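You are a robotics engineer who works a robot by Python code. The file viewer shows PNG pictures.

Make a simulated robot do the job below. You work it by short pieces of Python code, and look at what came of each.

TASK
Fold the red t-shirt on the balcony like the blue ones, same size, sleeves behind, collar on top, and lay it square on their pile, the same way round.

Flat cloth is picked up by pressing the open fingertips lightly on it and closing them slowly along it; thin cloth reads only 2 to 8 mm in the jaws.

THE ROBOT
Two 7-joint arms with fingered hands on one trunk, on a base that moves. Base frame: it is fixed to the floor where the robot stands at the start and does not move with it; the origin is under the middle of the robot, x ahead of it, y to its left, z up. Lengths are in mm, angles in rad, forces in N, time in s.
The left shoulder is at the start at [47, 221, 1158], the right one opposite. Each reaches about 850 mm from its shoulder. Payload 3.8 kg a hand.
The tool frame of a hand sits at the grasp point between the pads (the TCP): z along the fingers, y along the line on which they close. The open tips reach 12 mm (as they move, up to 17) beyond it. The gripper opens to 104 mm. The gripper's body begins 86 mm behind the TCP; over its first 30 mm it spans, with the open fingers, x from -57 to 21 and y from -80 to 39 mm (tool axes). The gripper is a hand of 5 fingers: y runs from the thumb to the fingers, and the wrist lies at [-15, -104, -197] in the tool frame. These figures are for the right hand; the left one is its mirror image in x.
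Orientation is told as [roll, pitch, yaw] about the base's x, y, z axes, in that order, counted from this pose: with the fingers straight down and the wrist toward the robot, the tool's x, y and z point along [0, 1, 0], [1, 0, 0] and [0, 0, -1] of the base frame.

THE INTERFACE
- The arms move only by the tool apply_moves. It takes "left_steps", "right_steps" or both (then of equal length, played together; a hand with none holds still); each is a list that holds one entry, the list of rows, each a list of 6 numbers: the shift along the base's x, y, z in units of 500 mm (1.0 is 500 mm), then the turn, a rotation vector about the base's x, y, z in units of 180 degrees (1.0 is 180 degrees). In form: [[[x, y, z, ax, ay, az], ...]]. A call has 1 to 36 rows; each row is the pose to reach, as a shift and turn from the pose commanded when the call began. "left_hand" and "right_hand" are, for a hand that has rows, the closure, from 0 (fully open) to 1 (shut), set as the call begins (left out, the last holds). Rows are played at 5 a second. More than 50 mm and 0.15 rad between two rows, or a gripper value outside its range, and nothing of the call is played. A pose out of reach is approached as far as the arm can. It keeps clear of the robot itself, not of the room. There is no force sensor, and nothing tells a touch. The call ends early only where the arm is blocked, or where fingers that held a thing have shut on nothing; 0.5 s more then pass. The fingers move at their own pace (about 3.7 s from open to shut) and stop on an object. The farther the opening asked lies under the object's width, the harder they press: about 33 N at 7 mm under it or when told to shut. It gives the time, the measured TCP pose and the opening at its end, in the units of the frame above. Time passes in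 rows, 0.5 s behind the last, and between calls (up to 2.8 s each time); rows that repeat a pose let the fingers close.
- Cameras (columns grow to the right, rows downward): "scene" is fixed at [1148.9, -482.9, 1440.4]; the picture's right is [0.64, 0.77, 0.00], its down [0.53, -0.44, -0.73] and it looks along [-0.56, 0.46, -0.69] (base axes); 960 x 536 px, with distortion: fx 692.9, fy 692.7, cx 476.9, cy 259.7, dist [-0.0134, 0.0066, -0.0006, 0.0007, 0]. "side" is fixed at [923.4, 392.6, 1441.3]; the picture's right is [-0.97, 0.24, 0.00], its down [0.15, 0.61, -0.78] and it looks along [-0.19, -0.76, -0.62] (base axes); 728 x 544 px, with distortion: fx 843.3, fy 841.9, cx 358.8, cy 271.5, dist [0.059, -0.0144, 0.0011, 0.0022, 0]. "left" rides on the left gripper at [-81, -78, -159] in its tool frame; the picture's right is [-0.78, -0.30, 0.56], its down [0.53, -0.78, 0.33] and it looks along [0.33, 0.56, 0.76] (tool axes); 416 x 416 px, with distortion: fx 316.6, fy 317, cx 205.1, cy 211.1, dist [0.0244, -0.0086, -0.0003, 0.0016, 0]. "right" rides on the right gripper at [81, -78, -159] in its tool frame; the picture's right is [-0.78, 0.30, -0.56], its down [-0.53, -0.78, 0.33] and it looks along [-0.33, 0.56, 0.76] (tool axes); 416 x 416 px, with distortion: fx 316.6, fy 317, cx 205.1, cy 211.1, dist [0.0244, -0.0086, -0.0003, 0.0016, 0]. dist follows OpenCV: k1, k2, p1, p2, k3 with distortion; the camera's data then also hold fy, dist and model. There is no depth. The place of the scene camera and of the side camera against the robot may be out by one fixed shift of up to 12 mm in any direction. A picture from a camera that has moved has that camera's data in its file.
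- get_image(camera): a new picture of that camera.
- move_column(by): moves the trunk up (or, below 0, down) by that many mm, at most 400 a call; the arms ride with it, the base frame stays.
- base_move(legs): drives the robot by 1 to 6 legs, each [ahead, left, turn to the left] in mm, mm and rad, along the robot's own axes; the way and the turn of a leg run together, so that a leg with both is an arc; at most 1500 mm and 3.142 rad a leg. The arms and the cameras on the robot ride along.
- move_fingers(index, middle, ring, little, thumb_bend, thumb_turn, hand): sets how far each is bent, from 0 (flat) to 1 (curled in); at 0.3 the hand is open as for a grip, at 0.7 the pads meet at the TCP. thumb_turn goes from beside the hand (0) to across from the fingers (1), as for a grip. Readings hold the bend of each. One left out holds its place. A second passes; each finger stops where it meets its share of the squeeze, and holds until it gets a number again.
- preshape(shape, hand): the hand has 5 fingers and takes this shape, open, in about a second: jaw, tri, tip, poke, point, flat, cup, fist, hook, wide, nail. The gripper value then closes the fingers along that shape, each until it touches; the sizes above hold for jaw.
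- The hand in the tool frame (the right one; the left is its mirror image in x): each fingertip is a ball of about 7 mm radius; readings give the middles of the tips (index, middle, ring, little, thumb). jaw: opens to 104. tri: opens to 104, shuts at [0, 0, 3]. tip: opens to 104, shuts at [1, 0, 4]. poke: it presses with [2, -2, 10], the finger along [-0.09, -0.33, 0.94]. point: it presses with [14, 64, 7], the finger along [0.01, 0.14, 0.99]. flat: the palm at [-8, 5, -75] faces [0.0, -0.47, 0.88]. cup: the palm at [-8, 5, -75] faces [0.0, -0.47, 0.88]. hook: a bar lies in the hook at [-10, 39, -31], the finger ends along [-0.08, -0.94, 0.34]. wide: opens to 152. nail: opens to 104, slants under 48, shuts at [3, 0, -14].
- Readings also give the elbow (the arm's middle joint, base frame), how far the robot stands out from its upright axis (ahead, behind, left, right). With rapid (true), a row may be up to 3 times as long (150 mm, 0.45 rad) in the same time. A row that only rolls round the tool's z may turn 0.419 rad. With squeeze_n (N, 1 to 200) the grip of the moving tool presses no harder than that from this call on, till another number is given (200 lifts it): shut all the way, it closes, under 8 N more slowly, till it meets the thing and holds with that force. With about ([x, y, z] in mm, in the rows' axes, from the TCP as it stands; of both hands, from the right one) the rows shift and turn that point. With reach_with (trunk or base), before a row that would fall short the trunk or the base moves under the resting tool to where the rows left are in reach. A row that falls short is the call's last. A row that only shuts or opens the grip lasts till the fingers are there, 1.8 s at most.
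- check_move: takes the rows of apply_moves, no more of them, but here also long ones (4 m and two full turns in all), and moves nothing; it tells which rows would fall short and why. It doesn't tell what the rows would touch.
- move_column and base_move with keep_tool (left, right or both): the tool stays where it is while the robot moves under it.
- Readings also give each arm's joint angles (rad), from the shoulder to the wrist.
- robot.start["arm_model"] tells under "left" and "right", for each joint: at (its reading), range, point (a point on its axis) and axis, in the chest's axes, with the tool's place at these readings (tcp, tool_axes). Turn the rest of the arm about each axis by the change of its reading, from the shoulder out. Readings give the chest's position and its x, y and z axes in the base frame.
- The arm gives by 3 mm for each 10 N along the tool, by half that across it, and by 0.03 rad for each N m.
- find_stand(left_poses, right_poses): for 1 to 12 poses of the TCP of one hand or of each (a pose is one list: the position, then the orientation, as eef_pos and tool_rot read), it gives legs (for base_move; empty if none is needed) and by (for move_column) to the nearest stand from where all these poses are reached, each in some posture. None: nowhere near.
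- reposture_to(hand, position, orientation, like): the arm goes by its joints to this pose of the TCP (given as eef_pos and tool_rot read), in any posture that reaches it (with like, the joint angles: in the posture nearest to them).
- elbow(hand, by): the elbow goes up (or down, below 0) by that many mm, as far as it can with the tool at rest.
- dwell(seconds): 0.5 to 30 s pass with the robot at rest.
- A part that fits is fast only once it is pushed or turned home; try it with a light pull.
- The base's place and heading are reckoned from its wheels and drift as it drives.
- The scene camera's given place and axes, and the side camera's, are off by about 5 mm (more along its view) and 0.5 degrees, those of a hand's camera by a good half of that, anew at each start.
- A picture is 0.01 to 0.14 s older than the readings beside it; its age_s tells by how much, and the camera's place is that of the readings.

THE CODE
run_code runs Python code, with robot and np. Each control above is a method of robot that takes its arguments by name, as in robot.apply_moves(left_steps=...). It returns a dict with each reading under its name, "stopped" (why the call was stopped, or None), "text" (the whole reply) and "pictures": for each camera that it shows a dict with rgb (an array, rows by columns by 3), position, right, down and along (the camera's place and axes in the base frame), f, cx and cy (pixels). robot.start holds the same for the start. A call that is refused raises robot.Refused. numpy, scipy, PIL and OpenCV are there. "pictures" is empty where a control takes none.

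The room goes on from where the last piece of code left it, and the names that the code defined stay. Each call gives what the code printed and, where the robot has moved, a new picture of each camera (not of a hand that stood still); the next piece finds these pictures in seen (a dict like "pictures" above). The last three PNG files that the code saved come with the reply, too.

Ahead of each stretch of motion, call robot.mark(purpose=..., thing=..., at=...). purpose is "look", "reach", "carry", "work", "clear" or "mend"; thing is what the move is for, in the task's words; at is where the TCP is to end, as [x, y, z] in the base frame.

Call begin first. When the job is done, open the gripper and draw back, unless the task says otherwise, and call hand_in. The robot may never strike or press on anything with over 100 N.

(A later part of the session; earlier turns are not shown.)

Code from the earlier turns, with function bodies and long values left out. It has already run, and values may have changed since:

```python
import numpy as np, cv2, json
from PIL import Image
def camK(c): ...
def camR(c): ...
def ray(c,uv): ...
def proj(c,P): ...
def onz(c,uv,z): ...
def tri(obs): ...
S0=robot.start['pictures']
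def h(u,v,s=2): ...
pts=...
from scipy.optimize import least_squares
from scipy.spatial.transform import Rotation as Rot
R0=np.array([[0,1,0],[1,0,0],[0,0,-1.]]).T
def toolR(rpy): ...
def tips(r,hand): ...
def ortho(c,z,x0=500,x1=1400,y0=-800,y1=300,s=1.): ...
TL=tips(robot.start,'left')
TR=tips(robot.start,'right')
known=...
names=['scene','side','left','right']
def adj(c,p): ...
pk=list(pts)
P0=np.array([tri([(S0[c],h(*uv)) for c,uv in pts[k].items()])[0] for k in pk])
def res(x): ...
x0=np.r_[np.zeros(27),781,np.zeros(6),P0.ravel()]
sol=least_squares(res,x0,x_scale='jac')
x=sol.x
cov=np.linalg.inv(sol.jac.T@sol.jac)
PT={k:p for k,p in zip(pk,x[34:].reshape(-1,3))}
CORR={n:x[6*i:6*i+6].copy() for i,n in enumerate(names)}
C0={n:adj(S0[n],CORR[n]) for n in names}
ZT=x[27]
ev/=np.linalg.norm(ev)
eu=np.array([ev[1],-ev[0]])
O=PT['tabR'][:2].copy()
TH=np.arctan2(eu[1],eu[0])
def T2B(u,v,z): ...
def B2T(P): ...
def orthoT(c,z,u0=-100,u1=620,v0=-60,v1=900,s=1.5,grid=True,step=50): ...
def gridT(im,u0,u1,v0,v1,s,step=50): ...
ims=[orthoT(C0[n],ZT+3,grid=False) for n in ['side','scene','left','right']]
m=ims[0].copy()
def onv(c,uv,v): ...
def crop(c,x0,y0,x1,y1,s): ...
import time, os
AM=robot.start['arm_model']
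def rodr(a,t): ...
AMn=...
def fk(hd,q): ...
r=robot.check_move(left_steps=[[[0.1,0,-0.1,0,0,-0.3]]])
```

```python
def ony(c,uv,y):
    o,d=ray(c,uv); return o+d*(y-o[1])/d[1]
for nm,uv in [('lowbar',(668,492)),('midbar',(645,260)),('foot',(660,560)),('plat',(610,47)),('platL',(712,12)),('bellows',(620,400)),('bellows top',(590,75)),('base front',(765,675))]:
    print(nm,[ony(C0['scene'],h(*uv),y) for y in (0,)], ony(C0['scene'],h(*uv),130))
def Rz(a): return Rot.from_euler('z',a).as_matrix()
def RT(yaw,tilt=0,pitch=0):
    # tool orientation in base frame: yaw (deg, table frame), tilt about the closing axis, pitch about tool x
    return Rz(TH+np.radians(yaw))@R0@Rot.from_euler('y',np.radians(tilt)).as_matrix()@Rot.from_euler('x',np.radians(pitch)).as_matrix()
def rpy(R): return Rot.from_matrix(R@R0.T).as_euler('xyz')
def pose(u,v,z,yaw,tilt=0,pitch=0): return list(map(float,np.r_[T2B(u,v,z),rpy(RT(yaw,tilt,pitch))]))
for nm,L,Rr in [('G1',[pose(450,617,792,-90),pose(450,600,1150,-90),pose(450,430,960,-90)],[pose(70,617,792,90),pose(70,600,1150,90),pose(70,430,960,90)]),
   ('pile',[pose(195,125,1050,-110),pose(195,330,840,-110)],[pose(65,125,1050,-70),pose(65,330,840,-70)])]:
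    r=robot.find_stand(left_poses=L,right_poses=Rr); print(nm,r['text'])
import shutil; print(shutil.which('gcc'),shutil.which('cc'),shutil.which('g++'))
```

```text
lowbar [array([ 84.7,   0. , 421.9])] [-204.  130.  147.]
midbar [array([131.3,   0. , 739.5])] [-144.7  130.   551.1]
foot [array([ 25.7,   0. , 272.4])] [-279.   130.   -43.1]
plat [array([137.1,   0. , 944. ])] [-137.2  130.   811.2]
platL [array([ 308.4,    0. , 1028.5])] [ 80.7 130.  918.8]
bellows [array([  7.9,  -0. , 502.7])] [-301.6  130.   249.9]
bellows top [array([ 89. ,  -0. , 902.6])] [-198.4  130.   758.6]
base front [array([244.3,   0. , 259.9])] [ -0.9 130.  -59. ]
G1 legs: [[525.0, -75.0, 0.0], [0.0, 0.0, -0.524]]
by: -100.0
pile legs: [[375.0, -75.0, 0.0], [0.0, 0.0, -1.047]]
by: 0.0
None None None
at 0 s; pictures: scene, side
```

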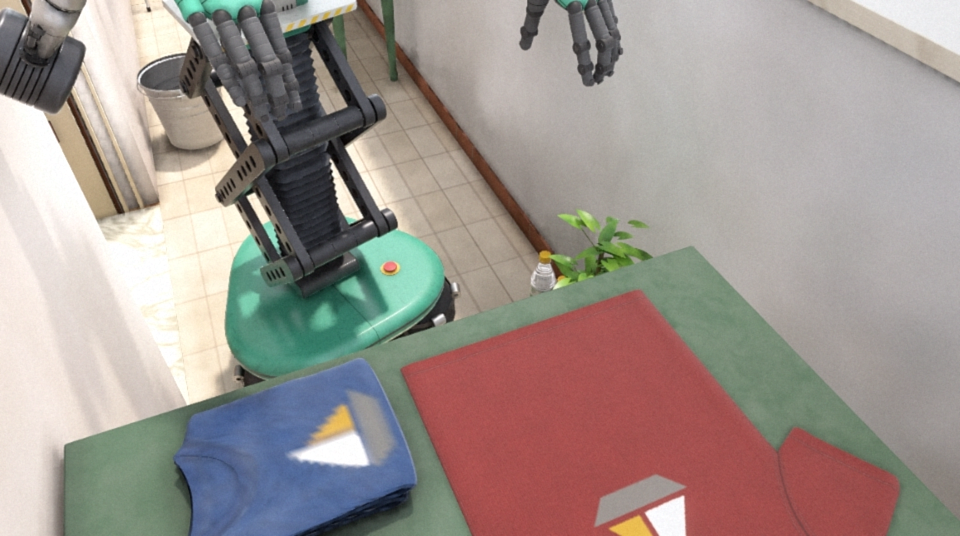

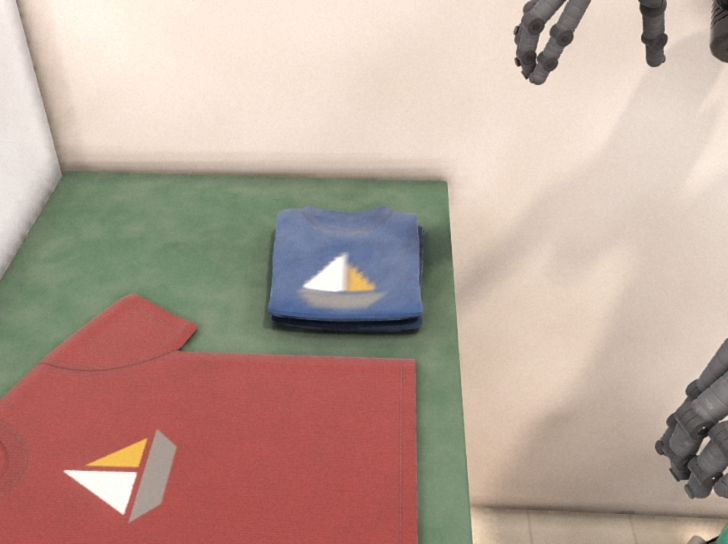

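```python
def jac(hd,q):
    p,R,P,A=fk(hd,q); return p,R,P,np.vstack([np.cross(A,p-P).T/300.,A.T])
def ik(hd,pt,Rt,q0,n=60,w=0.15):
    q=np.array(q0,float); rg=AMn[hd]['rng']; mid=rg.mean(1); half=(rg[:,1]-rg[:,0])/2
    for it in range(n):
        p,R,P,J=jac(hd,q); e=np.r_[(pt-p)/300.,Rot.from_matrix(Rt@R.T).as_rotvec()]
        ne=np.linalg.norm(e)
        if ne>.3: e*=.3/ne
        Ji=J.T@np.linalg.inv(J@J.T+1e-3*np.eye(6)); s=(q-mid)/half
        g=-(s**5)/half*w*(1 if it<n-8 else 0)
        q=np.clip(q+Ji@e+(np.eye(7)-Ji@J)@g,rg[:,0]+.01,rg[:,1]-.01)
    p,R,P,J=jac(hd,q)
    return q,np.linalg.norm(pt-p)+300*np.linalg.norm(Rot.from_matrix(Rt@R.T).as_rotvec()),P,np.minimum(q-rg[:,0],rg[:,1]-q)
Rc0=np.array(robot.start['chest axes']).T; pc0=np.array(robot.start['chest position'])
def chest(st):
    u,v,hdg,dz=st; Rb=Rz(TH+np.radians(hdg)); return T2B(u,v,dz)+Rb@pc0, Rb@Rc0
def test(st,hd,poses,q0=None,pr=True):
    pc,Rc=chest(st); q=AMn[hd]['at'] if q0 is None else q0; out=[]
    for ps in poses:
        q,e,P,mg=ik(hd,Rc.T@(T2B(*ps[:3])-pc),Rc.T@RT(*ps[3:]),q)
        el=B2T(pc+Rc@P[3]); wr=B2T(pc+Rc@P[5]); out.append((e,mg.min(),el,q))
        if pr: print(' ',hd[0],ps,'err %.0f marg %.2f j%d'%(e,mg.min(),mg.argmin()+1),'el',el.round().tolist(),'wr',wr.round().tolist(),q.round(2).tolist())
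    return out
for st in [(-250,480,-15,0),(-270,480,-30,0)]:
    print(st)
    test(st,'left',[(443,619,792,-90,15),(443,600,1150,-90,15),(443,430,960,-90,15),(443,600,800,-90,15,-25),(262,585,800,-20)])
    test(st,'right',[(65,619,792,90,0),(65,600,1150,90),(65,430,960,90),(65,600,800,90,0,25),(262,445,800,20)])
print(RT(-90,15)[:,2]@np.r_[eu,0], RT(-90,0,-25)[:,2]@np.r_[ev,0],RT(90,0,25)[:,2]@np.r_[ev,0])
for st in [(-250,480,-15,0),(-270,480,-30,0),(-280,480,-45,0),(-280,480,-45,100)]:
    print(st)
    test(st,'left',[(262,585,800,-20),(230,400,1060,-65),(199,125,1060,-110),(199,330,840,-110)])
    test(st,'right',[(262,445,800,20),(130,300,1060,-25),(61,125,1060,-70),(61,330,840,-70)])
```

```text
(-250, 480, -15, 0)
  l (443, 619, 792, -90, 15) err 0 marg 0.86 j6 el [87.0, 794.0, 1021.0] wr [406.0, 724.0, 986.0] [1.0, 0.68, -0.71, 0.93, 1.55, -1.15, -1.52]
  l (443, 600, 1150, -90, 15) err 0 marg 0.39 j6 el [128.0, 780.0, 1186.0] wr [406.0, 705.0, 1344.0] [1.74, 0.68, -0.91, 0.9, 1.64, -1.62, -1.14]
  l (443, 430, 960, -90, 15) err 0 marg 0.82 j6 el [138.0, 718.0, 1101.0] wr [406.0, 535.0, 1154.0] [1.43, 0.47, -1.04, 1.0, 1.51, -1.18, -1.01]
  l (443, 600, 800, -90, 15, -25) err 0 marg 0.35 j4 el [110.0, 747.0, 1033.0] wr [423.0, 778.0, 934.0] [1.11, 0.52, -0.57, 0.39, 1.9, -1.37, -2.04]
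  l (262, 585, 800, -20) err 0 marg 0.40 j4 el [-22.0, 903.0, 1012.0] wr [169.0, 635.0, 997.0] [0.39, 1.06, -0.62, 2.11, 0.55, -1.09, 0.79]
  r (65, 619, 792, 90, 0) err 0 marg 0.44 j2 el [-57.0, 218.0, 951.0] wr [80.0, 515.0, 989.0] [0.89, 0.04, -1.37, 1.67, 1.01, -1.15, -0.4]
  r (65, 600, 1150, 90) err 0 marg 0.41 j2 el [23.0, 203.0, 1206.0] wr [80.0, 496.0, 1347.0] [1.82, 0.01, -1.12, 1.68, 1.81, -1.36, -0.09]
  r (65, 430, 960, 90) err 0 marg 0.37 j4 el [-72.0, 41.0, 1092.0] wr [80.0, 326.0, 1157.0] [1.39, 0.66, -1.28, 2.15, 1.68, -1.19, -0.42]
  r (65, 600, 800, 90, 0, 25) err 0 marg 0.21 j2 el [10.0, 268.0, 1048.0] wr [80.0, 589.0, 1023.0] [1.31, -0.19, -1.66, 1.49, 1.21, -1.32, -0.14]
  r (262, 445, 800, 20) err 0 marg 0.69 j2 el [-32.0, 135.0, 1019.0] wr [169.0, 395.0, 997.0] [1.18, 0.29, -1.44, 1.57, 0.65, -1.05, 0.76]
(-270, 480, -30, 0)
  l (443, 619, 792, -90, 15) err 0 marg 0.93 j6 el [92.0, 809.0, 1032.0] wr [406.0, 724.0, 986.0] [0.64, 1.04, -0.46, 1.12, 1.71, -1.08, -1.49]
  l (443, 600, 1150, -90, 15) err 0 marg 0.34 j6 el [141.0, 784.0, 1166.0] wr [406.0, 705.0, 1344.0] [1.61, 1.08, -0.76, 1.1, 1.64, -1.67, -1.09]
  l (443, 430, 960, -90, 15) err 0 marg 0.83 j6 el [154.0, 737.0, 1093.0] wr [406.0, 535.0, 1154.0] [1.28, 0.89, -0.91, 1.25, 1.54, -1.18, -0.93]
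  l (443, 600, 800, -90, 15, -25) err 0 marg 0.70 j4 el [103.0, 775.0, 1014.0] wr [423.0, 778.0, 934.0] [0.71, 0.89, -0.35, 0.73, 2.08, -1.3, -1.95]
  l (262, 585, 800, -20) err 29 marg 0.01 j2 el [126.0, 701.0, 1312.0] wr [165.0, 642.0, 990.0] [-0.63, 2.56, -0.28, 2.22, 2.85, 0.57, -0.23]
  r (65, 619, 792, 90, 0) err 0 marg 0.16 j2 el [-110.0, 246.0, 976.0] wr [80.0, 515.0, 989.0] [0.97, -0.24, -1.47, 1.38, 1.18, -1.13, -0.61]
  r (65, 600, 1150, 90) err 0 marg 0.15 j2 el [-62.0, 218.0, 1240.0] wr [80.0, 496.0, 1347.0] [1.97, -0.25, -1.23, 1.39, 2.02, -1.28, -0.38]
  r (65, 430, 960, 90) err 0 marg 0.67 j4 el [-124.0, 71.0, 1115.0] wr [80.0, 326.0, 1157.0] [1.53, 0.31, -1.42, 1.84, 1.81, -1.18, -0.63]
  r (65, 600, 800, 90, 0, 25) err 74 marg 0.01 j2 el [-77.0, 274.0, 1027.0] wr [97.0, 552.0, 1004.0] [1.17, -0.39, -1.62, 1.2, 1.15, -1.39, -0.42]
  r (262, 445, 800, 20) err 0 marg 0.28 j2 el [-91.0, 194.0, 1019.0] wr [169.0, 395.0, 997.0] [1.18, -0.12, -1.42, 1.18, 0.74, -0.96, 0.48]
0.25881904510252074 -0.4226182617406994 -0.4226182617406994
(-250, 480, -15, 0)
  l (262, 585, 800, -20) err 0 marg 0.40 j4 el [-19.0, 905.0, 1017.0] wr [169.0, 635.0, 997.0] [0.42, 1.08, -0.65, 2.11, 0.55, -1.08, 0.81]
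  l (230, 400, 1060, -65) err 0 marg 0.57 j6 el [123.0, 782.0, 1103.0] wr [199.0, 501.0, 1257.0] [1.4, 0.69, -0.93, 1.93, 1.33, -1.44, 0.24]
  l (199, 125, 1060, -110) err 0 marg 0.03 j2 el [70.0, 487.0, 1192.0] wr [249.0, 218.0, 1257.0] [1.79, -0.37, -1.19, 0.45, 1.77, -1.36, -0.85]
  l (199, 330, 840, -110) err 0 marg 0.89 j2 el [120.0, 726.0, 1044.0] wr [249.0, 423.0, 1037.0] [1.24, 0.49, -1.31, 1.53, 1.6, -1.09, -0.77]
  r (262, 445, 800, 20) err 0 marg 0.61 j2 el [-64.0, 165.0, 961.0] wr [169.0, 395.0, 997.0] [0.91, 0.21, -1.12, 1.57, 0.47, -1.18, 0.53]
  r (130, 300, 1060, -25) err 0 marg 0.24 j4 el [-87.0, 25.0, 1216.0] wr [29.0, 331.0, 1257.0] [1.93, 0.74, -1.45, 2.27, 1.23, -1.75, 1.64]
  r (61, 125, 1060, -70) err 0 marg 0.05 j6 el [-208.0, -26.0, 1227.0] wr [11.0, 218.0, 1257.0] [2.25, 1.16, -1.78, 2.36, 1.36, -1.95, 2.01]
  r (61, 330, 840, -70) err 0 marg 0.11 j7 el [2.0, 129.0, 1186.0] wr [11.0, 423.0, 1037.0] [1.85, 0.27, -2.07, 2.17, 1.25, -1.74, 2.89]
(-270, 480, -30, 0)
  l (262, 585, 800, -20) err 0 marg 0.29 j4 el [53.0, 885.0, 1177.0] wr [169.0, 635.0, 997.0] [-0.03, 1.7, -0.44, 2.22, 0.5, -0.73, 1.41]
  l (230, 400, 1060, -65) err 0 marg 0.43 j4 el [90.0, 810.0, 1285.0] wr [199.0, 501.0, 1257.0] [-0.39, 2.08, 0.7, 2.09, 1.86, -0.81, 0.24]
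  l (199, 125, 1060, -110) err 257 marg 0.01 j2 el [166.0, 642.0, 1229.0] wr [339.0, 364.0, 1263.0] [-1.14, 2.56, 1.39, 1.18, 2.23, -1.04, -0.62]
  l (199, 330, 840, -110) err 2 marg 0.01 j1 el [167.0, 694.0, 1207.0] wr [249.0, 423.0, 1038.0] [-1.14, 2.39, 0.83, 1.73, 2.38, -0.54, -1.02]
  r (262, 445, 800, 20) err 0 marg 0.27 j2 el [-98.0, 203.0, 1003.0] wr [169.0, 395.0, 997.0] [1.1, -0.13, -1.32, 1.18, 0.66, -1.01, 0.41]
  r (130, 300, 1060, -25) err 0 marg 0.32 j6 el [-140.0, 54.0, 1198.0] wr [29.0, 331.0, 1257.0] [1.82, 0.39, -1.38, 1.99, 1.12, -1.69, 1.45]
  r (61, 125, 1060, -70) err 0 marg 0.24 j6 el [-244.0, 10.0, 1266.0] wr [11.0, 218.0, 1257.0] [2.2, 0.73, -1.78, 2.07, 1.36, -1.77, 1.95]
  r (61, 330, 840, -70) err 0 marg 0.30 j6 el [-76.0, 137.0, 1174.0] wr [11.0, 423.0, 1037.0] [1.8, 0.02, -1.99, 1.93, 1.19, -1.71, 2.64]
(-280, 480, -45, 0)
  l (262, 585, 800, -20) err 0 marg 0.21 j4 el [76.0, 828.0, 1247.0] wr [169.0, 635.0, 997.0] [0.63, 2.01, -1.35, 2.31, 0.23, -0.57, 1.8]
  l (230, 400, 1060, -65) err 0 marg 0.03 j2 el [19.0, 740.0, 1394.0] wr [200.0, 501.0, 1257.0] [0.33, 2.53, -0.28, 2.25, -0.53, 0.44, 2.84]
  l (199, 125, 1060, -110) err 9 marg 0.01 j2 el [171.0, 540.0, 1276.0] wr [253.0, 222.0, 1257.0] [-0.91, 2.56, 1.03, 1.34, -0.71, 0.92, 2.48]
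  l (199, 330, 840, -110) err 0 marg 0.38 j1 el [183.0, 679.0, 1233.0] wr [249.0, 423.0, 1037.0] [-0.77, 2.1, 0.38, 1.93, -0.7, 0.43, 2.05]
  r (262, 445, 800, 20) err 129 marg 0.01 j2 el [-143.0, 227.0, 1037.0] wr [164.0, 326.0, 973.0] [1.21, -0.39, -1.51, 0.76, 0.93, -0.84, 0.21]
  r (130, 300, 1060, -25) err 0 marg 0.48 j2 el [-195.0, 92.0, 1216.0] wr [29.0, 331.0, 1257.0] [1.89, 0.08, -1.44, 1.74, 1.15, -1.52, 1.32]
  r (61, 125, 1060, -70) err 0 marg 0.36 j6 el [-274.0, 55.0, 1276.0] wr [11.0, 218.0, 1257.0] [2.15, 0.36, -1.74, 1.8, 1.35, -1.65, 1.83]
  r (61, 330, 840, -70) err 0 marg 0.20 j2 el [-145.0, 152.0, 1141.0] wr [11.0, 423.0, 1037.0] [1.67, -0.2, -1.9, 1.71, 1.05, -1.73, 2.4]
(-280, 480, -45, 100)
  l (262, 585, 800, -20) err 0 marg 0.45 j4 el [128.0, 799.0, 1280.0] wr [169.0, 635.0, 997.0] [0.09, 1.73, -1.03, 2.07, -0.13, -0.63, 2.14]
  l (230, 400, 1060, -65) err 19 marg 0.01 j2 el [68.0, 685.0, 1492.0] wr [200.0, 502.0, 1252.0] [0.02, 2.56, -0.34, 2.31, 0.28, 0.09, 1.97]
  l (199, 125, 1060, -110) err 13 marg 0.01 j2 el [181.0, 532.0, 1345.0] wr [255.0, 224.0, 1257.0] [-1.03, 2.56, 0.94, 1.4, -0.7, 0.72, 2.4]
  l (199, 330, 840, -110) err 0 marg 0.02 j1 el [201.0, 628.0, 1290.0] wr [249.0, 423.0, 1037.0] [-1.13, 2.23, 0.45, 1.75, -0.24, 0.27, 1.54]
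  r (262, 445, 800, 20) err 246 marg 0.01 j2 el [-164.0, 248.0, 1093.0] wr [130.0, 273.0, 947.0] [1.0, -0.39, -1.47, 0.46, 0.83, -0.65, 0.02]
  r (130, 300, 1060, -25) err 0 marg 0.47 j6 el [-192.0, 89.0, 1223.0] wr [29.0, 331.0, 1257.0] [1.57, 0.08, -1.47, 1.79, 0.83, -1.53, 1.33]
  r (61, 125, 1060, -70) err 0 marg 0.33 j6 el [-261.0, 36.0, 1291.0] wr [11.0, 218.0, 1257.0] [1.83, 0.38, -1.7, 1.85, 1.05, -1.68, 1.9]
  r (61, 330, 840, -70) err 0 marg 0.23 j6 el [-178.0, 166.0, 1117.0] wr [11.0, 423.0, 1037.0] [1.21, -0.15, -1.86, 1.54, 0.58, -1.78, 2.24]
at 0 s; pictures: none, as the robot has not moved
```

```python
def swivels(hd,pt,Rt,n=72):
    # analytic IK over the elbow swivel, chest frame
    sg=1 if hd=='left' else -1
    p0,Rt0,P0_,A0=fk(hd,np.zeros(7)); S=P0_[1]; W0=P0_[5]; E0=P0_[3]
    W=pt+Rt@Rt0.T@(W0-p0); d=np.linalg.norm(W-S)
    a=np.linalg.norm(E0-S); b=np.linalg.norm(W0-E0)
    if d>a+b-1: return []
    g0=np.arccos((E0-S)@(W0-E0)/a/b); g=np.arccos(np.clip((d*d-a*a-b*b)/(2*a*b),-1,1)); q4=g+g0
    W1=E0+rodr(A0[3],q4)@(W0-E0); n0=(W1-S)/d; e0=(E0-S)-((E0-S)@n0)*n0; e0/=np.linalg.norm(e0)
    n1=(W-S)/d; dn=np.array([0,0,-1.]); dn-=(dn@n1)*n1; dn/=np.linalg.norm(dn); sd=np.cross(n1,dn)*sg
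    out=[]; rg=AMn[hd]['rng']
    for ph in np.linspace(-.5,2.3,n):
        e1=np.cos(ph)*dn+np.sin(ph)*sd
        Rs=np.c_[n1,e1,np.cross(n1,e1)]@np.c_[n0,e0,np.cross(n0,e0)].T
        a1,a2,a3=Rot.from_matrix(Rs).as_euler('YXZ'); q=[-a1,a2*sg,a3*sg,q4]
        Rw=(Rs@rodr(A0[3],q4)).T@Rt@Rt0.T
        b1,b2,b3=Rot.from_matrix(Rw).as_euler('ZYZ'); q=np.array(q+[b1*sg,-b2,b3*sg])
        mg=np.minimum(q-rg[:,0],rg[:,1]-q)
        out.append((ph,q,mg.min(),S+Rs@(E0-S),mg.argmin()))
    return out
o=swivels('right',AMn['right']['tcp'],AMn['right']['R']); b=min(o,key=lambda t:np.abs(t[1]-AMn['right']['at']).sum()); print(b[0],b[1].round(2).tolist(),AMn['right']['at'].round(2).tolist())
o=swivels('left',AMn['left']['tcp'],AMn['left']['R']); b=min(o,key=lambda t:np.abs(t[1]-AMn['left']['at']).sum()); print(b[0],b[1].round(2).tolist(),AMn['left']['at'].round(2).tolist())
def scan(st,hd,ps,m=0.12):
    pc,Rc=chest(st); o=swivels(hd,Rc.T@(T2B(*ps[:3])-pc),Rc.T@RT(*ps[3:]),36)
    ok=[t for t in o if t[2]>m]
    if not ok: return '%s none'%(ps,)+(' (best %.2f j%d)'%(max(t[2] for t in o),max(o,key=lambda t:t[2])[4]+1) if o else ' far')
    vs=[B2T(pc+Rc@t[3])[1] for t in ok]; b=max(ok,key=lambda t:t[2])
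    return '%s sw %.1f..%.1f elv %.0f..%.0f best %.2f at sw %.1f v %.0f'%(ps,ok[0][0],ok[-1][0],min(vs),max(vs),b[2],b[0],B2T(pc+Rc@b[3])[1])
for st in [(-260,490,-20,0),(-270,490,-30,0),(-270,490,-30,150),(-300,490,-40,100),(-300,500,-40,200)]:
    print(st)
    for ps in [(262,585,800,-20),(199,125,1060,-110),(199,125,1060,-95,10),(199,125,1060,-95,10,-20),(199,330,840,-110),(199,330,840,-100,0,-20)]: print('  L',scan(st,'left',ps))
    for ps in [(262,445,800,20),(61,125,1060,-70),(61,125,1060,-60,-25),(61,125,1060,-60,-25,-20),(61,125,1060,-60,-25,20),(61,330,840,-70,-10),(61,330,840,-70,-10,-20)]: print('  R',scan(st,'right',ps))
print(RT(-90,-25)[:,2]@np.r_[eu,0],RT(-90,0,-25)[:,2]@np.r_[ev,0])
```

```text
0.7225352112676056 [1.11, 0.71, -0.37, 1.9, 0.81, -1.9, 0.52] [1.11, 0.71, -0.37, 1.9, 0.82, -1.89, 0.52]
0.880281690140845 [1.19, 0.47, -0.73, 1.71, 0.62, -1.71, 0.72] [1.19, 0.47, -0.73, 1.71, 0.62, -1.71, 0.72]
(-260, 490, -20, 0)
  L (262, 585, 800, -20) sw -0.3..1.9 elv 621..916 best 0.38 at sw -0.0 v 682
  L (199, 125, 1060, -110) sw 1.1..2.2 elv 490..499 best 0.17 at sw 1.7 v 499
  L (199, 125, 1060, -95, 10) sw 0.7..2.3 elv 502..550 best 0.38 at sw 1.7 v 549
  L (199, 125, 1060, -95, 10, -20) sw 0.3..2.3 elv 516..615 best 0.62 at sw 1.7 v 614
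  L (199, 330, 840, -110) sw -0.2..2.2 elv 557..731 best 0.95 at sw 1.3 v 730
  L (199, 330, 840, -100, 0, -20) sw -0.3..1.9 elv 578..787 best 0.84 at sw 0.7 v 741
  R (262, 445, 800, 20) sw 0.1..2.3 elv 149..312 best 0.59 at sw 1.4 v 151
  R (61, 125, 1060, -70) sw 1.8..2.2 elv -5..42 best 0.26 at sw 2.0 v 9
  R (61, 125, 1060, -60, -25) sw 2.1..2.3 elv 46..69 best 0.26 at sw 2.3 v 69
  R (61, 125, 1060, -60, -25, -20) sw 2.3..2.3 elv 67..67 best 0.17 at sw 2.3 v 67
  R (61, 125, 1060, -60, -25, 20) sw 2.1..2.3 elv 40..71 best 0.25 at sw 2.2 v 59
  R (61, 330, 840, -70, -10) sw 1.9..2.3 elv 137..185 best 0.35 at sw 2.2 v 173
  R (61, 330, 840, -70, -10, -20) sw 2.3..2.3 elv 242..242 best 0.17 at sw 2.3 v 242
(-270, 490, -30, 0)
  L (262, 585, 800, -20) sw -0.3..1.7 elv 607..911 best 0.29 at sw -0.1 v 649
  L (199, 125, 1060, -110) sw 0.2..2.2 elv 451..525 best 0.54 at sw 1.7 v 524
  L (199, 125, 1060, -95, 10) sw 0.2..2.3 elv 453..557 best 0.66 at sw 1.7 v 556
  L (199, 125, 1060, -95, 10, -20) sw 0.1..2.3 elv 478..619 best 0.89 at sw 1.7 v 618
  L (199, 330, 840, -110) sw -0.0..2.2 elv 579..736 best 0.80 at sw 1.1 v 727
  L (199, 330, 840, -100, 0, -20) sw -0.3..1.8 elv 554..790 best 0.71 at sw 0.5 v 709
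  R (262, 445, 800, 20) sw 0.5..2.3 elv 186..269 best 0.32 at sw 1.4 v 188
  R (61, 125, 1060, -70) sw 1.7..2.3 elv 8..66 best 0.44 at sw 2.1 v 43
  R (61, 125, 1060, -60, -25) sw 2.1..2.3 elv 65..86 best 0.30 at sw 2.3 v 86
  R (61, 125, 1060, -60, -25, -20) sw 2.2..2.3 elv 71..83 best 0.21 at sw 2.3 v 83
  R (61, 125, 1060, -60, -25, 20) sw 2.1..2.3 elv 62..89 best 0.30 at sw 2.3 v 89
  R (61, 330, 840, -70, -10) sw 1.8..2.3 elv 145..192 best 0.33 at sw 2.1 v 172
  R (61, 330, 840, -70, -10, -20) none (best 0.11 j2)
(-270, 490, -30, 150)
  L (262, 585, 800, -20) sw -0.3..2.1 elv 619..875 best 0.68 at sw 0.5 v 774
  L (199, 125, 1060, -110) sw 0.1..2.2 elv 462..530 best 0.57 at sw 1.6 v 529
  L (199, 125, 1060, -95, 10) sw 0.1..2.3 elv 483..558 best 0.67 at sw 1.6 v 558
  L (199, 125, 1060, -95, 10, -20) sw -0.1..2.3 elv 501..617 best 0.87 at sw 1.6 v 615
  L (199, 330, 840, -110) sw -0.3..2.1 elv 547..707 best 1.10 at sw 1.4 v 705
  L (199, 330, 840, -100, 0, -20) sw -0.4..2.2 elv 561..750 best 1.07 at sw 1.0 v 745
  R (262, 445, 800, 20) none (best 0.10 j2)
  R (61, 125, 1060, -70) sw 1.5..2.3 elv 2..54 best 0.41 at sw 1.9 v 10
  R (61, 125, 1060, -60, -25) sw 1.8..2.3 elv 37..82 best 0.36 at sw 2.2 v 71
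  R (61, 125, 1060, -60, -25, -20) sw -0.1..2.3 elv 59..321 best 0.28 at sw 0.1 v 282
  R (61, 125, 1060, -60, -25, 20) sw 1.7..2.3 elv 35..78 best 0.42 at sw 2.1 v 60
  R (61, 330, 840, -70, -10) sw -0.1..2.2 elv 170..346 best 0.32 at sw 1.8 v 181
  R (61, 330, 840, -70, -10, -20) sw -0.1..0.2 elv 308..356 best 0.20 at sw 0.1 v 331
(-300, 490, -40, 100)
  L (262, 585, 800, -20) sw -0.3..1.9 elv 591..873 best 0.53 at sw 0.3 v 724
  L (199, 125, 1060, -110) sw -0.3..2.2 elv 413..534 best 0.87 at sw 1.6 v 534
  L (199, 125, 1060, -95, 10) sw -0.1..2.3 elv 434..559 best 0.96 at sw 1.6 v 559
  L (199, 125, 1060, -95, 10, -20) sw -0.3..2.2 elv 453..619 best 0.89 at sw 0.9 v 592
  L (199, 330, 840, -110) sw -0.4..2.1 elv 511..716 best 0.93 at sw 1.1 v 712
  L (199, 330, 840, -100, 0, -20) sw -0.5..2.1 elv 521..760 best 0.90 at sw 0.6 v 716
  R (262, 445, 800, 20) none far
  R (61, 125, 1060, -70) sw 1.5..2.3 elv 35..82 best 0.53 at sw 2.1 v 62
  R (61, 125, 1060, -60, -25) sw 1.8..2.3 elv 76..114 best 0.43 at sw 2.3 v 114
  R (61, 125, 1060, -60, -25, -20) sw 0.1..2.3 elv 79..279 best 0.33 at sw 2.3 v 113
  R (61, 125, 1060, -60, -25, 20) sw 1.8..2.3 elv 88..119 best 0.42 at sw 2.3 v 119
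  R (61, 330, 840, -70, -10) sw 1.3..1.8 elv 194..199 best 0.20 at sw 1.6 v 194
  R (61, 330, 840, -70, -10, -20) none (best 0.11 j2)
(-300, 500, -40, 200)
  L (262, 585, 800, -20) sw -0.3..2.3 elv 594..845 best 0.86 at sw 1.3 v 841
  L (199, 125, 1060, -110) sw -0.3..2.2 elv 436..528 best 0.80 at sw 1.6 v 526
  L (199, 125, 1060, -95, 10) sw -0.2..2.3 elv 456..557 best 0.90 at sw 1.6 v 554
  L (199, 125, 1060, -95, 10, -20) sw -0.3..2.1 elv 485..614 best 1.03 at sw 1.3 v 614
  L (199, 330, 840, -110) sw -0.5..2.1 elv 519..684 best 1.17 at sw 1.3 v 683
  L (199, 330, 840, -100, 0, -20) sw -0.5..2.3 elv 544..720 best 1.04 at sw 0.9 v 713
  R (262, 445, 800, 20) none far
  R (61, 125, 1060, -70) sw -0.0..2.3 elv 47..292 best 0.55 at sw 2.0 v 57
  R (61, 125, 1060, -60, -25) sw 0.1..2.3 elv 88..270 best 0.44 at sw 2.1 v 108
  R (61, 125, 1060, -60, -25, -20) sw -0.0..2.3 elv 86..320 best 0.35 at sw 2.2 v 118
  R (61, 125, 1060, -60, -25, 20) sw 1.5..2.3 elv 98..128 best 0.47 at sw 2.1 v 115
  R (61, 330, 840, -70, -10) sw 0.5..1.6 elv 240..304 best 0.19 at sw 1.0 v 255
  R (61, 330, 840, -70, -10, -20) none (best 0.07 j2)
-0.4226182617406994 -0.4226182617406994
at 0 s; pictures: none, as the robot has not moved
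```

```python
for st in [(-260,470,0,0),(-260,470,-15,0),(-260,470,-15,120),(-280,480,-30,0),(-280,480,-30,120)]:
    print(st)
    for ps in [(300,470,800,-90),(199,125,1060,-90,10,-20),(199,125,1060,-70,10),(199,330,840,-90),(199,330,840,-90,0,-20)]: print('  L',scan(st,'left',ps))
    for ps in [(160,470,800,90),(61,125,1060,90,0,25),(61,125,1060,70,-20,25),(61,125,1060,60,-20,35),(61,330,840,90),(61,330,840,90,0,20)]: print('  R',scan(st,'right',ps))
print()
for st in [(-260,450,17,0),(-260,450,10,60),(-240,470,0,0),(-240,470,0,100)]:
    print(st)
    for ps in [(65,442,792,90),(65,617,792,90),(65,617,792,70),(100,680,1150,45),(260,700,1150,0),(260,700,1150,0,0,20),(430,700,960,0),(260,700,800,0)]: print('  L',scan(st,'left',ps))
    for ps in [(443,442,792,90,-15),(443,617,792,90,-15),(370,410,1150,45,-15),(260,320,1150,0,-15),(260,320,1150,0,-15,20),(430,320,960,0,-15),(260,320,800,0,-15)]: print('  R',scan(st,'right',ps))
```

```text
060, 60, -20, 35) none (best 0.07 j4)
  R (61, 330, 840, 90) sw 0.4..1.8 elv -26..146 best 0.23 at sw 0.5 v 108
  R (61, 330, 840, 90, 0, 20) sw 0.7..2.1 elv 3..91 best 0.21 at sw 0.8 v 76
(-260, 470, -15, 0)
  L (300, 470, 800, -90) sw -0.4..2.2 elv 567..803 best 1.06 at sw 1.4 v 803
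  L (199, 125, 1060, -90, 10, -20) sw 0.4..2.3 elv 520..614 best 0.57 at sw 1.7 v 614
  L (199, 125, 1060, -70, 10) sw 0.9..2.3 elv 505..541 best 0.30 at sw 1.8 v 541
  L (199, 330, 840, -90) sw -0.1..2.3 elv 571..746 best 0.82 at sw 1.0 v 730
  L (199, 330, 840, -90, 0, -20) sw -0.3..2.2 elv 572..793 best 0.76 at sw 0.6 v 733
  R (160, 470, 800, 90) sw -0.0..2.3 elv 114..299 best 0.72 at sw 1.4 v 115
  R (61, 125, 1060, 90, 0, 25) sw 1.3..1.9 elv -39..-15 best 0.48 at sw 1.7 v -28
  R (61, 125, 1060, 70, -20, 25) sw 1.0..1.7 elv -48..-30 best 0.23 at sw 1.2 v -42
  R (61, 125, 1060, 60, -20, 35) sw 1.3..2.0 elv -41..-11 best 0.26 at sw 1.5 v -41
  R (61, 330, 840, 90) sw 0.4..2.1 elv -13..154 best 0.44 at sw 0.8 v 69
  R (61, 330, 840, 90, 0, 20) sw 0.7..2.3 elv 19..109 best 0.43 at sw 1.1 v 47
(-260, 470, -15, 120)
  L (300, 470, 800, -90) sw -0.5..2.1 elv 575..762 best 1.03 at sw 1.4 v 762
  L (199, 125, 1060, -90, 10, -20) sw 0.2..2.3 elv 531..614 best 0.56 at sw 1.6 v 613
  L (199, 125, 1060, -70, 10) sw 0.7..2.3 elv 512..544 best 0.31 at sw 1.7 v 543
  L (199, 330, 840, -90) sw -0.2..2.3 elv 576..726 best 0.91 at sw 1.5 v 723
  L (199, 330, 840, -90, 0, -20) sw -0.3..2.2 elv 588..764 best 1.01 at sw 1.3 v 763
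  R (160, 470, 800, 90) sw -0.1..2.2 elv 151..305 best 0.61 at sw 1.3 v 153
  R (61, 125, 1060, 90, 0, 25) sw 1.1..1.9 elv -43..-20 best 0.45 at sw 1.5 v -43
  R (61, 125, 1060, 70, -20, 25) sw 0.8..1.7 elv -49..24 best 0.15 at sw 0.8 v 24
  R (61, 125, 1060, 60, -20, 35) sw 1.0..1.9 elv -45..-4 best 0.18 at sw 1.2 v -24
  R (61, 330, 840, 90) sw -0.2..2.1 elv 9..290 best 0.67 at sw 0.9 v 73
  R (61, 330, 840, 90, 0, 20) sw -0.3..2.2 elv 38..322 best 0.63 at sw 1.1 v 61
(-280, 480, -30, 0)
  L (300, 470, 800, -90) sw -0.3..2.1 elv 584..812 best 0.93 at sw 1.2 v 804
  L (199, 125, 1060, -90, 10, -20) sw 0.1..2.3 elv 473..619 best 0.92 at sw 1.7 v 618
  L (199, 125, 1060, -70, 10) sw 0.3..2.3 elv 445..545 best 0.65 at sw 1.7 v 544
  L (199, 330, 840, -90) sw -0.3..2.1 elv 537..752 best 0.66 at sw 0.8 v 715
  L (199, 330, 840, -90, 0, -20) sw -0.3..2.1 elv 550..798 best 0.62 at sw 0.3 v 685
  R (160, 470, 800, 90) sw 0.5..2.2 elv 176..255 best 0.32 at sw 1.4 v 178
  R (61, 125, 1060, 90, 0, 25) sw 1.3..2.3 elv 4..62 best 0.56 at sw 2.0 v 25
  R (61, 125, 1060, 70, -20, 25) sw 1.0..2.3 elv -18..54 best 0.53 at sw 1.5 v -18
  R (61, 125, 1060, 60, -20, 35) sw 1.3..2.3 elv -5..59 best 0.56 at sw 1.8 v 4
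  R (61, 330, 840, 90) sw 0.4..2.3 elv 31..184 best 0.77 at sw 1.3 v 41
  R (61, 330, 840, 90, 0, 20) sw 0.7..2.3 elv 60..148 best 0.74 at sw 1.6 v 60
(-280, 480, -30, 120)
  L (300, 470, 800, -90) sw -0.5..2.1 elv 557..776 best 1.16 at sw 1.3 v 775
  L (199, 125, 1060, -90, 10, -20) sw -0.1..2.3 elv 489..618 best 0.92 at sw 1.6 v 617
  L (199, 125, 1060, -70, 10) sw 0.1..2.3 elv 464..546 best 0.67 at sw 1.6 v 546
  L (199, 330, 840, -90) sw -0.3..2.2 elv 546..734 best 0.89 at sw 0.7 v 705
  L (199, 330, 840, -90, 0, -20) sw -0.3..2.1 elv 568..771 best 0.90 at sw 0.7 v 738
  R (160, 470, 800, 90) sw 0.9..1.7 elv 237..255 best 0.15 at sw 1.3 v 240
  R (61, 125, 1060, 90, 0, 25) sw 1.1..2.3 elv -4..45 best 0.68 at sw 1.8 v 2
  R (61, 125, 1060, 70, -20, 25) sw 0.7..2.2 elv -22..65 best 0.46 at sw 1.2 v -2
  R (61, 125, 1060, 60, -20, 35) sw 0.9..2.3 elv -10..44 best 0.49 at sw 1.5 v -9
  R (61, 330, 840, 90) sw -0.2..2.2 elv 57..301 best 0.84 at sw 1.4 v 63
  R (61, 330, 840, 90, 0, 20) sw -0.1..2.3 elv 83..309 best 0.71 at sw 1.3 v 90

(-260, 450, 17, 0)
  L (65, 442, 792, 90) none (best -0.05 j7)
  L (65, 617, 792, 90) none (best 0.05 j7)
  L (65, 617, 792, 70) sw -0.3..2.1 elv 583..829 best 0.22 at sw 1.8 v 823
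  L (100, 680, 1150, 45) sw 1.9..2.3 elv 866..900 best 0.32 at sw 2.1 v 884
  L (260, 700, 1150, 0) sw 0.8..2.3 elv 834..893 best 0.74 at sw 1.7 v 890
  L (260, 700, 1150, 0, 0, 20) sw 1.2..2.3 elv 800..836 best 0.59 at sw 2.1 v 820
  L (430, 700, 960, 0) sw -0.1..2.3 elv 685..765 best 0.52 at sw 1.6 v 765
  L (260, 700, 800, 0) sw -0.2..2.3 elv 645..899 best 0.87 at sw 1.0 v 862
  R (443, 442, 792, 90, -15) sw -0.5..2.1 elv 192..335 best 0.82 at sw 0.8 v 217
  R (443, 617, 792, 90, -15) none far
  R (370, 410, 1150, 45, -15) sw 0.6..2.1 elv 105..203 best 0.73 at sw 1.6 v 106
  R (260, 320, 1150, 0, -15) sw 1.6..1.9 elv 58..61 best 0.33 at sw 1.8 v 58
  R (260, 320, 1150, 0, -15, 20) sw 1.7..2.1 elv 92..112 best 0.28 at sw 2.0 v 100
  R (430, 320, 960, 0, -15) sw -0.4..2.1 elv 111..375 best 0.71 at sw 1.7 v 114
  R (260, 320, 800, 0, -15) sw -0.3..2.0 elv 54..323 best 0.42 at sw 0.1 v 246
(-260, 450, 10, 60)
  L (65, 442, 792, 90) none (best -0.04 j6)
  L (65, 617, 792, 90) none (best 0.11 j2)
  L (65, 617, 792, 70) sw -0.3..1.8 elv 587..829 best 0.26 at sw -0.2 v 623
  L (100, 680, 1150, 45) sw 1.9..2.3 elv 876..914 best 0.19 at sw 2.0 v 910
  L (260, 700, 1150, 0) sw 0.7..2.2 elv 840..917 best 0.70 at sw 1.6 v 917
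  L (260, 700, 1150, 0, 0, 20) sw 1.1..2.3 elv 827..874 best 0.64 at sw 1.9 v 864
  L (430, 700, 960, 0) sw -0.3..2.3 elv 655..805 best 0.78 at sw 1.6 v 805
  L (260, 700, 800, 0) sw -0.3..2.2 elv 630..899 best 0.86 at sw 0.7 v 817
  R (443, 442, 792, 90, -15) none far
  R (443, 617, 792, 90, -15) none far
  R (370, 410, 1150, 45, -15) sw 0.1..2.3 elv 103..285 best 0.87 at sw 1.7 v 103
  R (260, 320, 1150, 0, -15) sw 1.5..2.2 elv 53..83 best 0.46 at sw 1.9 v 57
  R (260, 320, 1150, 0, -15, 20) sw 1.7..2.3 elv 88..125 best 0.41 at sw 2.1 v 102
  R (430, 320, 960, 0, -15) sw -0.3..2.3 elv 126..346 best 0.78 at sw 1.7 v 127
  R (260, 320, 800, 0, -15) sw -0.3..2.1 elv 69..312 best 0.64 at sw 1.5 v 70
(-240, 470, 0, 0)
  L (65, 442, 792, 90) none (best 0.09 j7)
  L (65, 617, 792, 90) none (best 0.07 j7)
  L (65, 617, 792, 70) sw -0.4..-0.3 elv 603..621 best 0.16 at sw -0.3 v 621
  L (100, 680, 1150, 45) sw 2.1..2.1 elv 923..923 best 0.12 at sw 2.1 v 923
  L (260, 700, 1150, 0) sw 1.0..1.9 elv 910..940 best 0.56 at sw 1.6 v 940
  L (260, 700, 1150, 0, 0, 20) sw 1.3..2.1 elv 868..903 best 0.47 at sw 1.8 v 895
  L (430, 700, 960, 0) sw -0.4..2.2 elv 633..874 best 0.97 at sw 1.6 v 874
  L (260, 700, 800, 0) sw -0.3..2.0 elv 634..945 best 0.51 at sw 0.1 v 731
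  R (443, 442, 792, 90, -15) none far
  R (443, 617, 792, 90, -15) none far
  R (370, 410, 1150, 45, -15) sw 0.3..2.3 elv 128..270 best 0.84 at sw 1.7 v 128
  R (260, 320, 1150, 0, -15) sw 1.5..2.3 elv 70..103 best 0.49 at sw 2.0 v 76
  R (260, 320, 1150, 0, -15, 20) sw 1.7..2.3 elv 111..141 best 0.41 at sw 2.1 v 127
  R (430, 320, 960, 0, -15) sw -0.1..2.3 elv 138..319 best 0.77 at sw 1.7 v 140
  R (260, 320, 800, 0, -15) sw -0.2..2.2 elv 66..317 best 0.57 at sw 1.5 v 66
(-240, 470, 0, 100)
  L (65, 442, 792, 90) none (best 0.03 j7)
  L (65, 617, 792, 90) sw -0.4..-0.3 elv 602..635 best 0.17 at sw -0.3 v 618
  L (65, 617, 792, 70) sw -0.5..0.1 elv 601..721 best 0.32 at sw -0.3 v 654
  L (100, 680, 1150, 45) none (best -0.04 j4)
  L (260, 700, 1150, 0) sw 0.8..1.9 elv 883..953 best 0.41 at sw 1.3 v 943
  L (260, 700, 1150, 0, 0, 20) sw 1.1..2.1 elv 894..922 best 0.60 at sw 1.7 v 918
  L (430, 700, 960, 0) sw -0.5..2.2 elv 623..866 best 1.08 at sw 1.5 v 866
  L (260, 700, 800, 0) sw -0.3..2.1 elv 622..923 best 0.73 at sw 0.5 v 794
  R (443, 442, 792, 90, -15) none far
  R (443, 617, 792, 90, -15) none far
  R (370, 410, 1150, 45, -15) sw -0.0..2.3 elv 110..318 best 0.93 at sw 1.7 v 110
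  R (260, 320, 1150, 0, -15) sw 1.3..2.3 elv 57..101 best 0.47 at sw 1.8 v 59
  R (260, 320, 1150, 0, -15, 20) sw 1.5..2.3 elv 92..132 best 0.52 at sw 2.1 v 108
  R (430, 320, 960, 0, -15) sw -0.2..2.3 elv 147..324 best 0.86 at sw 1.7 v 147
  R (260, 320, 800, 0, -15) sw -0.3..2.2 elv 89..323 best 0.77 at sw 1.6 v 91
at 0 s; pictures: none, as the robot has not moved
```

```python
def scan2(st,hd,ps,m=0.12):
    pc,Rc=chest(st); o=swivels(hd,Rc.T@(T2B(*ps[:3])-pc),Rc.T@RT(*ps[3:]),29)
    if not o: return '%-36s far'%(ps,)
    s=''.join('.' if t[2]<0.03 else ('W' if B2T(pc+Rc@t[3])[1]<70 else str(min(9,int(t[2]*10)))) for t in o)
    return '%-36s %s minv %.0f'%(ps,s,min(B2T(pc+Rc@t[3])[1] for t in o))
print(' '*41+'-.5  0    .5   1    1.5  2')
for st in [(-260,470,-20,60),(-260,470,-20,160),(-280,470,-30,60),(-280,470,-30,160),(-330,470,-30,140)]:
    print(st)
    for ps in [(262,445,800,20,-10),(262,400,800,20,-10),(61,140,1060,-65,-10,0),(61,140,1060,-65,-10,-30),(61,140,1060,-50,-25,-30),(61,330,840,-70,-10),(61,330,840,-55,-10),(61,330,840,-60,-10,-15)]: print('  R',scan2(st,'right',ps))
    for ps in [(262,585,800,-20,-5),(199,140,1060,-105,0,-30),(199,330,840,-110,-5)]: print('  L',scan2(st,'left',ps))
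```

```text
-.5  0    .5   1    1.5  2
(-260, 470, -20, 60)
  R (262, 445, 800, 20, -10)             .....011122333344444443333222 minv 178
  R (262, 400, 800, 20, -10)             ....0112233444555555555444332 minv 143
  R (61, 140, 1060, -65, -10, 0)         .......................WWWWWW minv -18
  R (61, 140, 1060, -65, -10, -30)       ...11110....................W minv 5
  R (61, 140, 1060, -50, -25, -30)       ..00000000.................WW minv -3
  R (61, 330, 840, -70, -10)             ..00.................00123332 minv 126
  R (61, 330, 840, -55, -10)             .01110...............01223332 minv 112
  R (61, 330, 840, -60, -10, -15)        .012110.................01121 minv 150
  L (262, 585, 800, -20, -5)             .0123445555555555555555530... minv 555
  L (199, 140, 1060, -105, 0, -30)       ....01122344555666765421...01 minv 446
  L (199, 330, 840, -110, -5)            ..01222334455667889999765431. minv 502
(-260, 470, -20, 160)
  R (262, 445, 800, 20, -10)             .....001112222223332222221110 minv 224
  R (262, 400, 800, 20, -10)             ....0112223333444444443333221 minv 186
  R (61, 140, 1060, -65, -10, 0)         ..00.................WWWWWWWW minv -17
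  R (61, 140, 1060, -65, -10, -30)       .012222210..................0 minv 13
  R (61, 140, 1060, -50, -25, -30)       .111111111100..............W1 minv 5
  R (61, 330, 840, -70, -10)             .01121100........001122333211 minv 148
  R (61, 330, 840, -55, -10)             01122322111000000111222332211 minv 132
  R (61, 330, 840, -60, -10, -15)        01122221100..........00112110 minv 172
  L (262, 585, 800, -20, -5)             0112334567777777777777776421. minv 569
  L (199, 140, 1060, -105, 0, -30)       ...00122334455566665421....12 minv 465
  L (199, 330, 840, -110, -5)            .011233445566777888888765320. minv 519
(-280, 470, -30, 60)
  R (262, 445, 800, 20, -10)             ..........0000111111110000... minv 227
  R (262, 400, 800, 20, -10)             ........011112222222222211110 minv 190
  R (61, 140, 1060, -65, -10, 0)         ......................WWWWWWW minv 7
  R (61, 140, 1060, -65, -10, -30)       ....01210..................W1 minv 24
  R (61, 140, 1060, -50, -25, -30)       ...01222210...............WW1 minv 16
  R (61, 330, 840, -70, -10)             ....0................01122211 minv 147
  R (61, 330, 840, -55, -10)             ...01110...........0011233221 minv 130
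  R (61, 330, 840, -60, -10, -15)        ..0011100..............00110. minv 165
  L (262, 585, 800, -20, -5)             .01223444444444444444444..... minv 537
  L (199, 140, 1060, -105, 0, -30)       ..0122344566778899875421...12 minv 430
  L (199, 330, 840, -110, -5)            0011122233455667889999865421. minv 489
(-280, 470, -30, 160)
  R (262, 445, 800, 20, -10)             far
  R (262, 400, 800, 20, -10)             .............000000000....... minv 263
  R (61, 140, 1060, -65, -10, 0)         ...00...............WWWWWWWWW minv 8
  R (61, 140, 1060, -65, -10, -30)       ..0122322100..............W01 minv 33
  R (61, 140, 1060, -50, -25, -30)       .01123333321100..........WW11 minv 24
  R (61, 330, 840, -70, -10)             ...00111110000000111222221100 minv 174
  R (61, 330, 840, -55, -10)             ..011222222111111122233322110 minv 155
  R (61, 330, 840, -60, -10, -15)        ..0112222111100000001111100.. minv 193
  L (262, 585, 800, -20, -5)             0112234556777777777777777631. minv 551
  L (199, 140, 1060, -105, 0, -30)       .0112234456677888876431...021 minv 451
  L (199, 330, 840, -110, -5)            1122344555667789999999765420. minv 506
(-330, 470, -30, 140)
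  R (262, 445, 800, 20, -10)             far
  R (262, 400, 800, 20, -10)             far
  R (61, 140, 1060, -65, -10, 0)         ....00..............WWWWWWWW3 minv 28
  R (61, 140, 1060, -65, -10, -30)       ...011232110.............W012 minv 49
  R (61, 140, 1060, -50, -25, -30)       ...0123333221100.......WWWW22 minv 39
  R (61, 330, 840, -70, -10)             ......0011111111111222211100. minv 196
  R (61, 330, 840, -55, -10)             ....0011222222222222332221110 minv 173
  R (61, 330, 840, -60, -10, -15)        ....0011122111111111111100... minv 210
  L (262, 585, 800, -20, -5)             1223345567888888888888888531. minv 556
  L (199, 140, 1060, -105, 0, -30)       01122334455667778764320....12 minv 450
  L (199, 330, 840, -110, -5)            1223344455666778899987654310. minv 503
at 0 s; pictures: none, as the robot has not moved
```

```python
def table(st,hd,ps,n=15):
    pc,Rc=chest(st); o=swivels(hd,Rc.T@(T2B(*ps[:3])-pc),Rc.T@RT(*ps[3:]),n)
    if not o: return np.full(n,-1.),np.zeros(n),np.zeros(n)
    return np.array([t[2] for t in o]),np.array([B2T(pc+Rc@t[3])[1] for t in o]),np.array([t[4]+1 for t in o])
import itertools
t0=time.time(); out=[]
for u,v,hg,dz in itertools.product([-300,-360,-420,-480],[410,470],[-10,-20,-30,-40],[40,120,200]):
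    st=(u,v,hg,dz)
    lm=max(table(st,'left',ps,8)[0].max() for ps in [(199,140,1060,-95,5,-30),(199,140,1060,-80,15,-30)])
    lr=table(st,'left',(199,330,840,-100,0,0),8)[0].max()
    if min(lm,lr)<0.15: continue
    A=[table(st,'right',ps) for ps in [(61,140,1060,-55,-25,-30),(61,140,1060,-55,-25,-10)]]
    a=np.max([np.where(t[1]>75,t[0],-1) for t in A],0)
    b=table(st,'right',(61,330,840,-60,-10,0))
    sc=np.minimum(a,b[0]); k=sc.argmax()
    out.append((round(min(sc[k],lm,lr),2),st,round(-.5+.2*k,1),round(a[k],2),round(b[0][k],2),int(b[2][k]),round(lm,2),round(lr,2),int((sc>.08).sum()),round(A[0][1].min())))
out.sort(reverse=True)
for o in out[:20]: print(o)
print(time.time()-t0)
```

```text
(np.float64(0.3), (-300, 470, -10, 200), np.float64(0.1), np.float64(0.32), np.float64(0.3), 6, np.float64(0.49), np.float64(0.48), 5, 19)
(np.float64(0.29), (-360, 470, -20, 40), np.float64(2.3), np.float64(0.32), np.float64(0.29), 2, np.float64(0.77), np.float64(0.92), 1, 35)
(np.float64(0.28), (-300, 470, -20, 200), np.float64(0.3), np.float64(0.31), np.float64(0.28), 6, np.float64(0.75), np.float64(0.8), 5, 31)
(np.float64(0.25), (-300, 470, -30, 200), np.float64(0.5), np.float64(0.25), np.float64(0.3), 2, np.float64(0.91), np.float64(1.08), 6, 48)
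(np.float64(0.24), (-300, 410, -10, 200), np.float64(0.1), np.float64(0.26), np.float64(0.24), 6, np.float64(0.7), np.float64(0.7), 3, 3)
(np.float64(0.24), (-360, 470, -20, 200), np.float64(0.5), np.float64(0.24), np.float64(0.29), 2, np.float64(0.69), np.float64(0.46), 6, 52)
(np.float64(0.23), (-420, 470, -20, 40), np.float64(2.1), np.float64(0.23), np.float64(0.28), 2, np.float64(0.67), np.float64(0.67), 4, 61)
(np.float64(0.22), (-360, 470, -10, 40), np.float64(2.3), np.float64(0.22), np.float64(0.28), 3, np.float64(0.48), np.float64(0.59), 2, 22)
(np.float64(0.21), (-360, 470, -20, 120), np.float64(2.3), np.float64(0.3), np.float64(0.21), 2, np.float64(0.75), np.float64(0.81), 4, 41)
(np.float64(0.19), (-300, 470, -10, 120), np.float64(-0.1), np.float64(0.19), np.float64(0.2), 6, np.float64(0.54), np.float64(0.66), 4, 9)
(np.float64(0.18), (-300, 470, -30, 120), np.float64(0.1), np.float64(0.3), np.float64(0.18), 2, np.float64(0.95), np.float64(1.02), 5, 36)
(np.float64(0.18), (-300, 470, -40, 200), np.float64(0.7), np.float64(0.22), np.float64(0.18), 2, np.float64(0.92), np.float64(1.1), 4, 69)
(np.float64(0.18), (-300, 410, -20, 200), np.float64(0.3), np.float64(0.18), np.float64(0.24), 2, np.float64(0.88), np.float64(0.99), 3, 12)
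(np.float64(0.18), (-360, 470, -30, 120), np.float64(0.5), np.float64(0.2), np.float64(0.18), 2, np.float64(0.98), np.float64(1.02), 4, 60)
(np.float64(0.17), (-300, 470, -20, 120), np.float64(-0.1), np.float64(0.23), np.float64(0.17), 2, np.float64(0.8), np.float64(0.95), 3, 20)
(np.float64(0.17), (-300, 470, -30, 40), np.float64(2.3), np.float64(0.3), np.float64(0.17), 2, np.float64(0.95), np.float64(0.85), 1, 31)
(np.float64(0.17), (-300, 470, -40, 120), np.float64(0.5), np.float64(0.21), np.float64(0.17), 6, np.float64(0.81), np.float64(0.86), 3, 56)
(np.float64(0.17), (-360, 470, -10, 120), np.float64(0.1), np.float64(0.34), np.float64(0.17), 6, np.float64(0.46), np.float64(0.42), 4, 26)
(np.float64(0.17), (-360, 470, -30, 40), np.float64(2.1), np.float64(0.21), np.float64(0.17), 2, np.float64(0.93), np.float64(1.05), 2, 54)
(np.float64(0.15), (-360, 470, -30, 200), np.float64(0.7), np.float64(0.21), np.float64(0.15), 2, np.float64(0.97), np.float64(0.87), 3, 73)
1.4050343036651611
at 0 s; pictures: none, as the robot has not moved
```

```python
print(' '*41+'-.5  0    .5   1    1.5  2')
for st in [(-250,470,-12,0),(-250,470,-18,0),(-250,470,-18,50),(-270,470,-18,30)]:
    print(st)
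    for ps in [(65,620,792,90,0),(65,635,1150,90,0),(65,410,950,90,0,10),(65,580,802,90,0,25)]: print('  R',scan2(st,'right',ps))
    for ps in [(445,620,792,-90,10),(445,635,1150,-90,10),(445,410,950,-90,10,-10),(445,580,802,-90,10,-25)]: print('  L',scan2(st,'left',ps))
```

```text
-.5  0    .5   1    1.5  2
(-250, 470, -12, 0)
  R (65, 620, 792, 90, 0)                ....0112233344444444444433222 minv 196
  R (65, 635, 1150, 90, 0)               ..............011222333344443 minv 213
  R (65, 410, 950, 90, 0, 10)            ...........011233WWWWWWWWWW33 minv 36
  R (65, 580, 802, 90, 0, 25)            .......0111222223333222221110 minv 245
  L (445, 620, 792, -90, 10)             444455555555555555555554210.. minv 669
  L (445, 635, 1150, -90, 10)            000000111112222333334443210.. minv 688
  L (445, 410, 950, -90, 10, -10)        22233344555666666666654321... minv 579
  L (445, 580, 802, -90, 10, -25)        far
(-250, 470, -18, 0)
  R (65, 620, 792, 90, 0)                .....011122233333333333222111 minv 202
  R (65, 635, 1150, 90, 0)               ................0011222233333 minv 220
  R (65, 410, 950, 90, 0, 10)            ...........011234WWWWWWWWWW44 minv 44
  R (65, 580, 802, 90, 0, 25)            ........0001111111111111100.. minv 251
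  L (445, 620, 792, -90, 10)             333344445556677788887654320.. minv 648
  L (445, 635, 1150, -90, 10)            .......0011122233344444321... minv 667
  L (445, 410, 950, -90, 10, -10)        23334444556667788998754321... minv 559
  L (445, 580, 802, -90, 10, -25)        2222222222222222222221......0 minv 699
(-250, 470, -18, 50)
  R (65, 620, 792, 90, 0)                ....0011222333333333332221110 minv 211
  R (65, 635, 1150, 90, 0)               ...............01112222333333 minv 213
  R (65, 410, 950, 90, 0, 10)            ..........0122344WWWWWWWWW443 minv 44
  R (65, 580, 802, 90, 0, 25)            .......0001111111111111100... minv 257
  L (445, 620, 792, -90, 10)             555555566666666666666643210.. minv 661
  L (445, 635, 1150, -90, 10)            ......001112233344455543210.. minv 658
  L (445, 410, 950, -90, 10, -10)        23344455666777888888654321... minv 564
  L (445, 580, 802, -90, 10, -25)        far
(-270, 470, -18, 30)
  R (65, 620, 792, 90, 0)                .....001122223333333332221110 minv 214
  R (65, 635, 1150, 90, 0)               ...............00111222222332 minv 221
  R (65, 410, 950, 90, 0, 10)            ..........01123445WWWWWWWW543 minv 51
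  R (65, 580, 802, 90, 0, 25)            .........00111111111111100... minv 260
  L (445, 620, 792, -90, 10)             333333333333333333333333210.. minv 676
  L (445, 635, 1150, -90, 10)            ...000011112223333444443210.. minv 674
  L (445, 410, 950, -90, 10, -10)        33344555666666666666654320... minv 574
  L (445, 580, 802, -90, 10, -25)        far
at 0 s; pictures: none, as the robot has not moved
```

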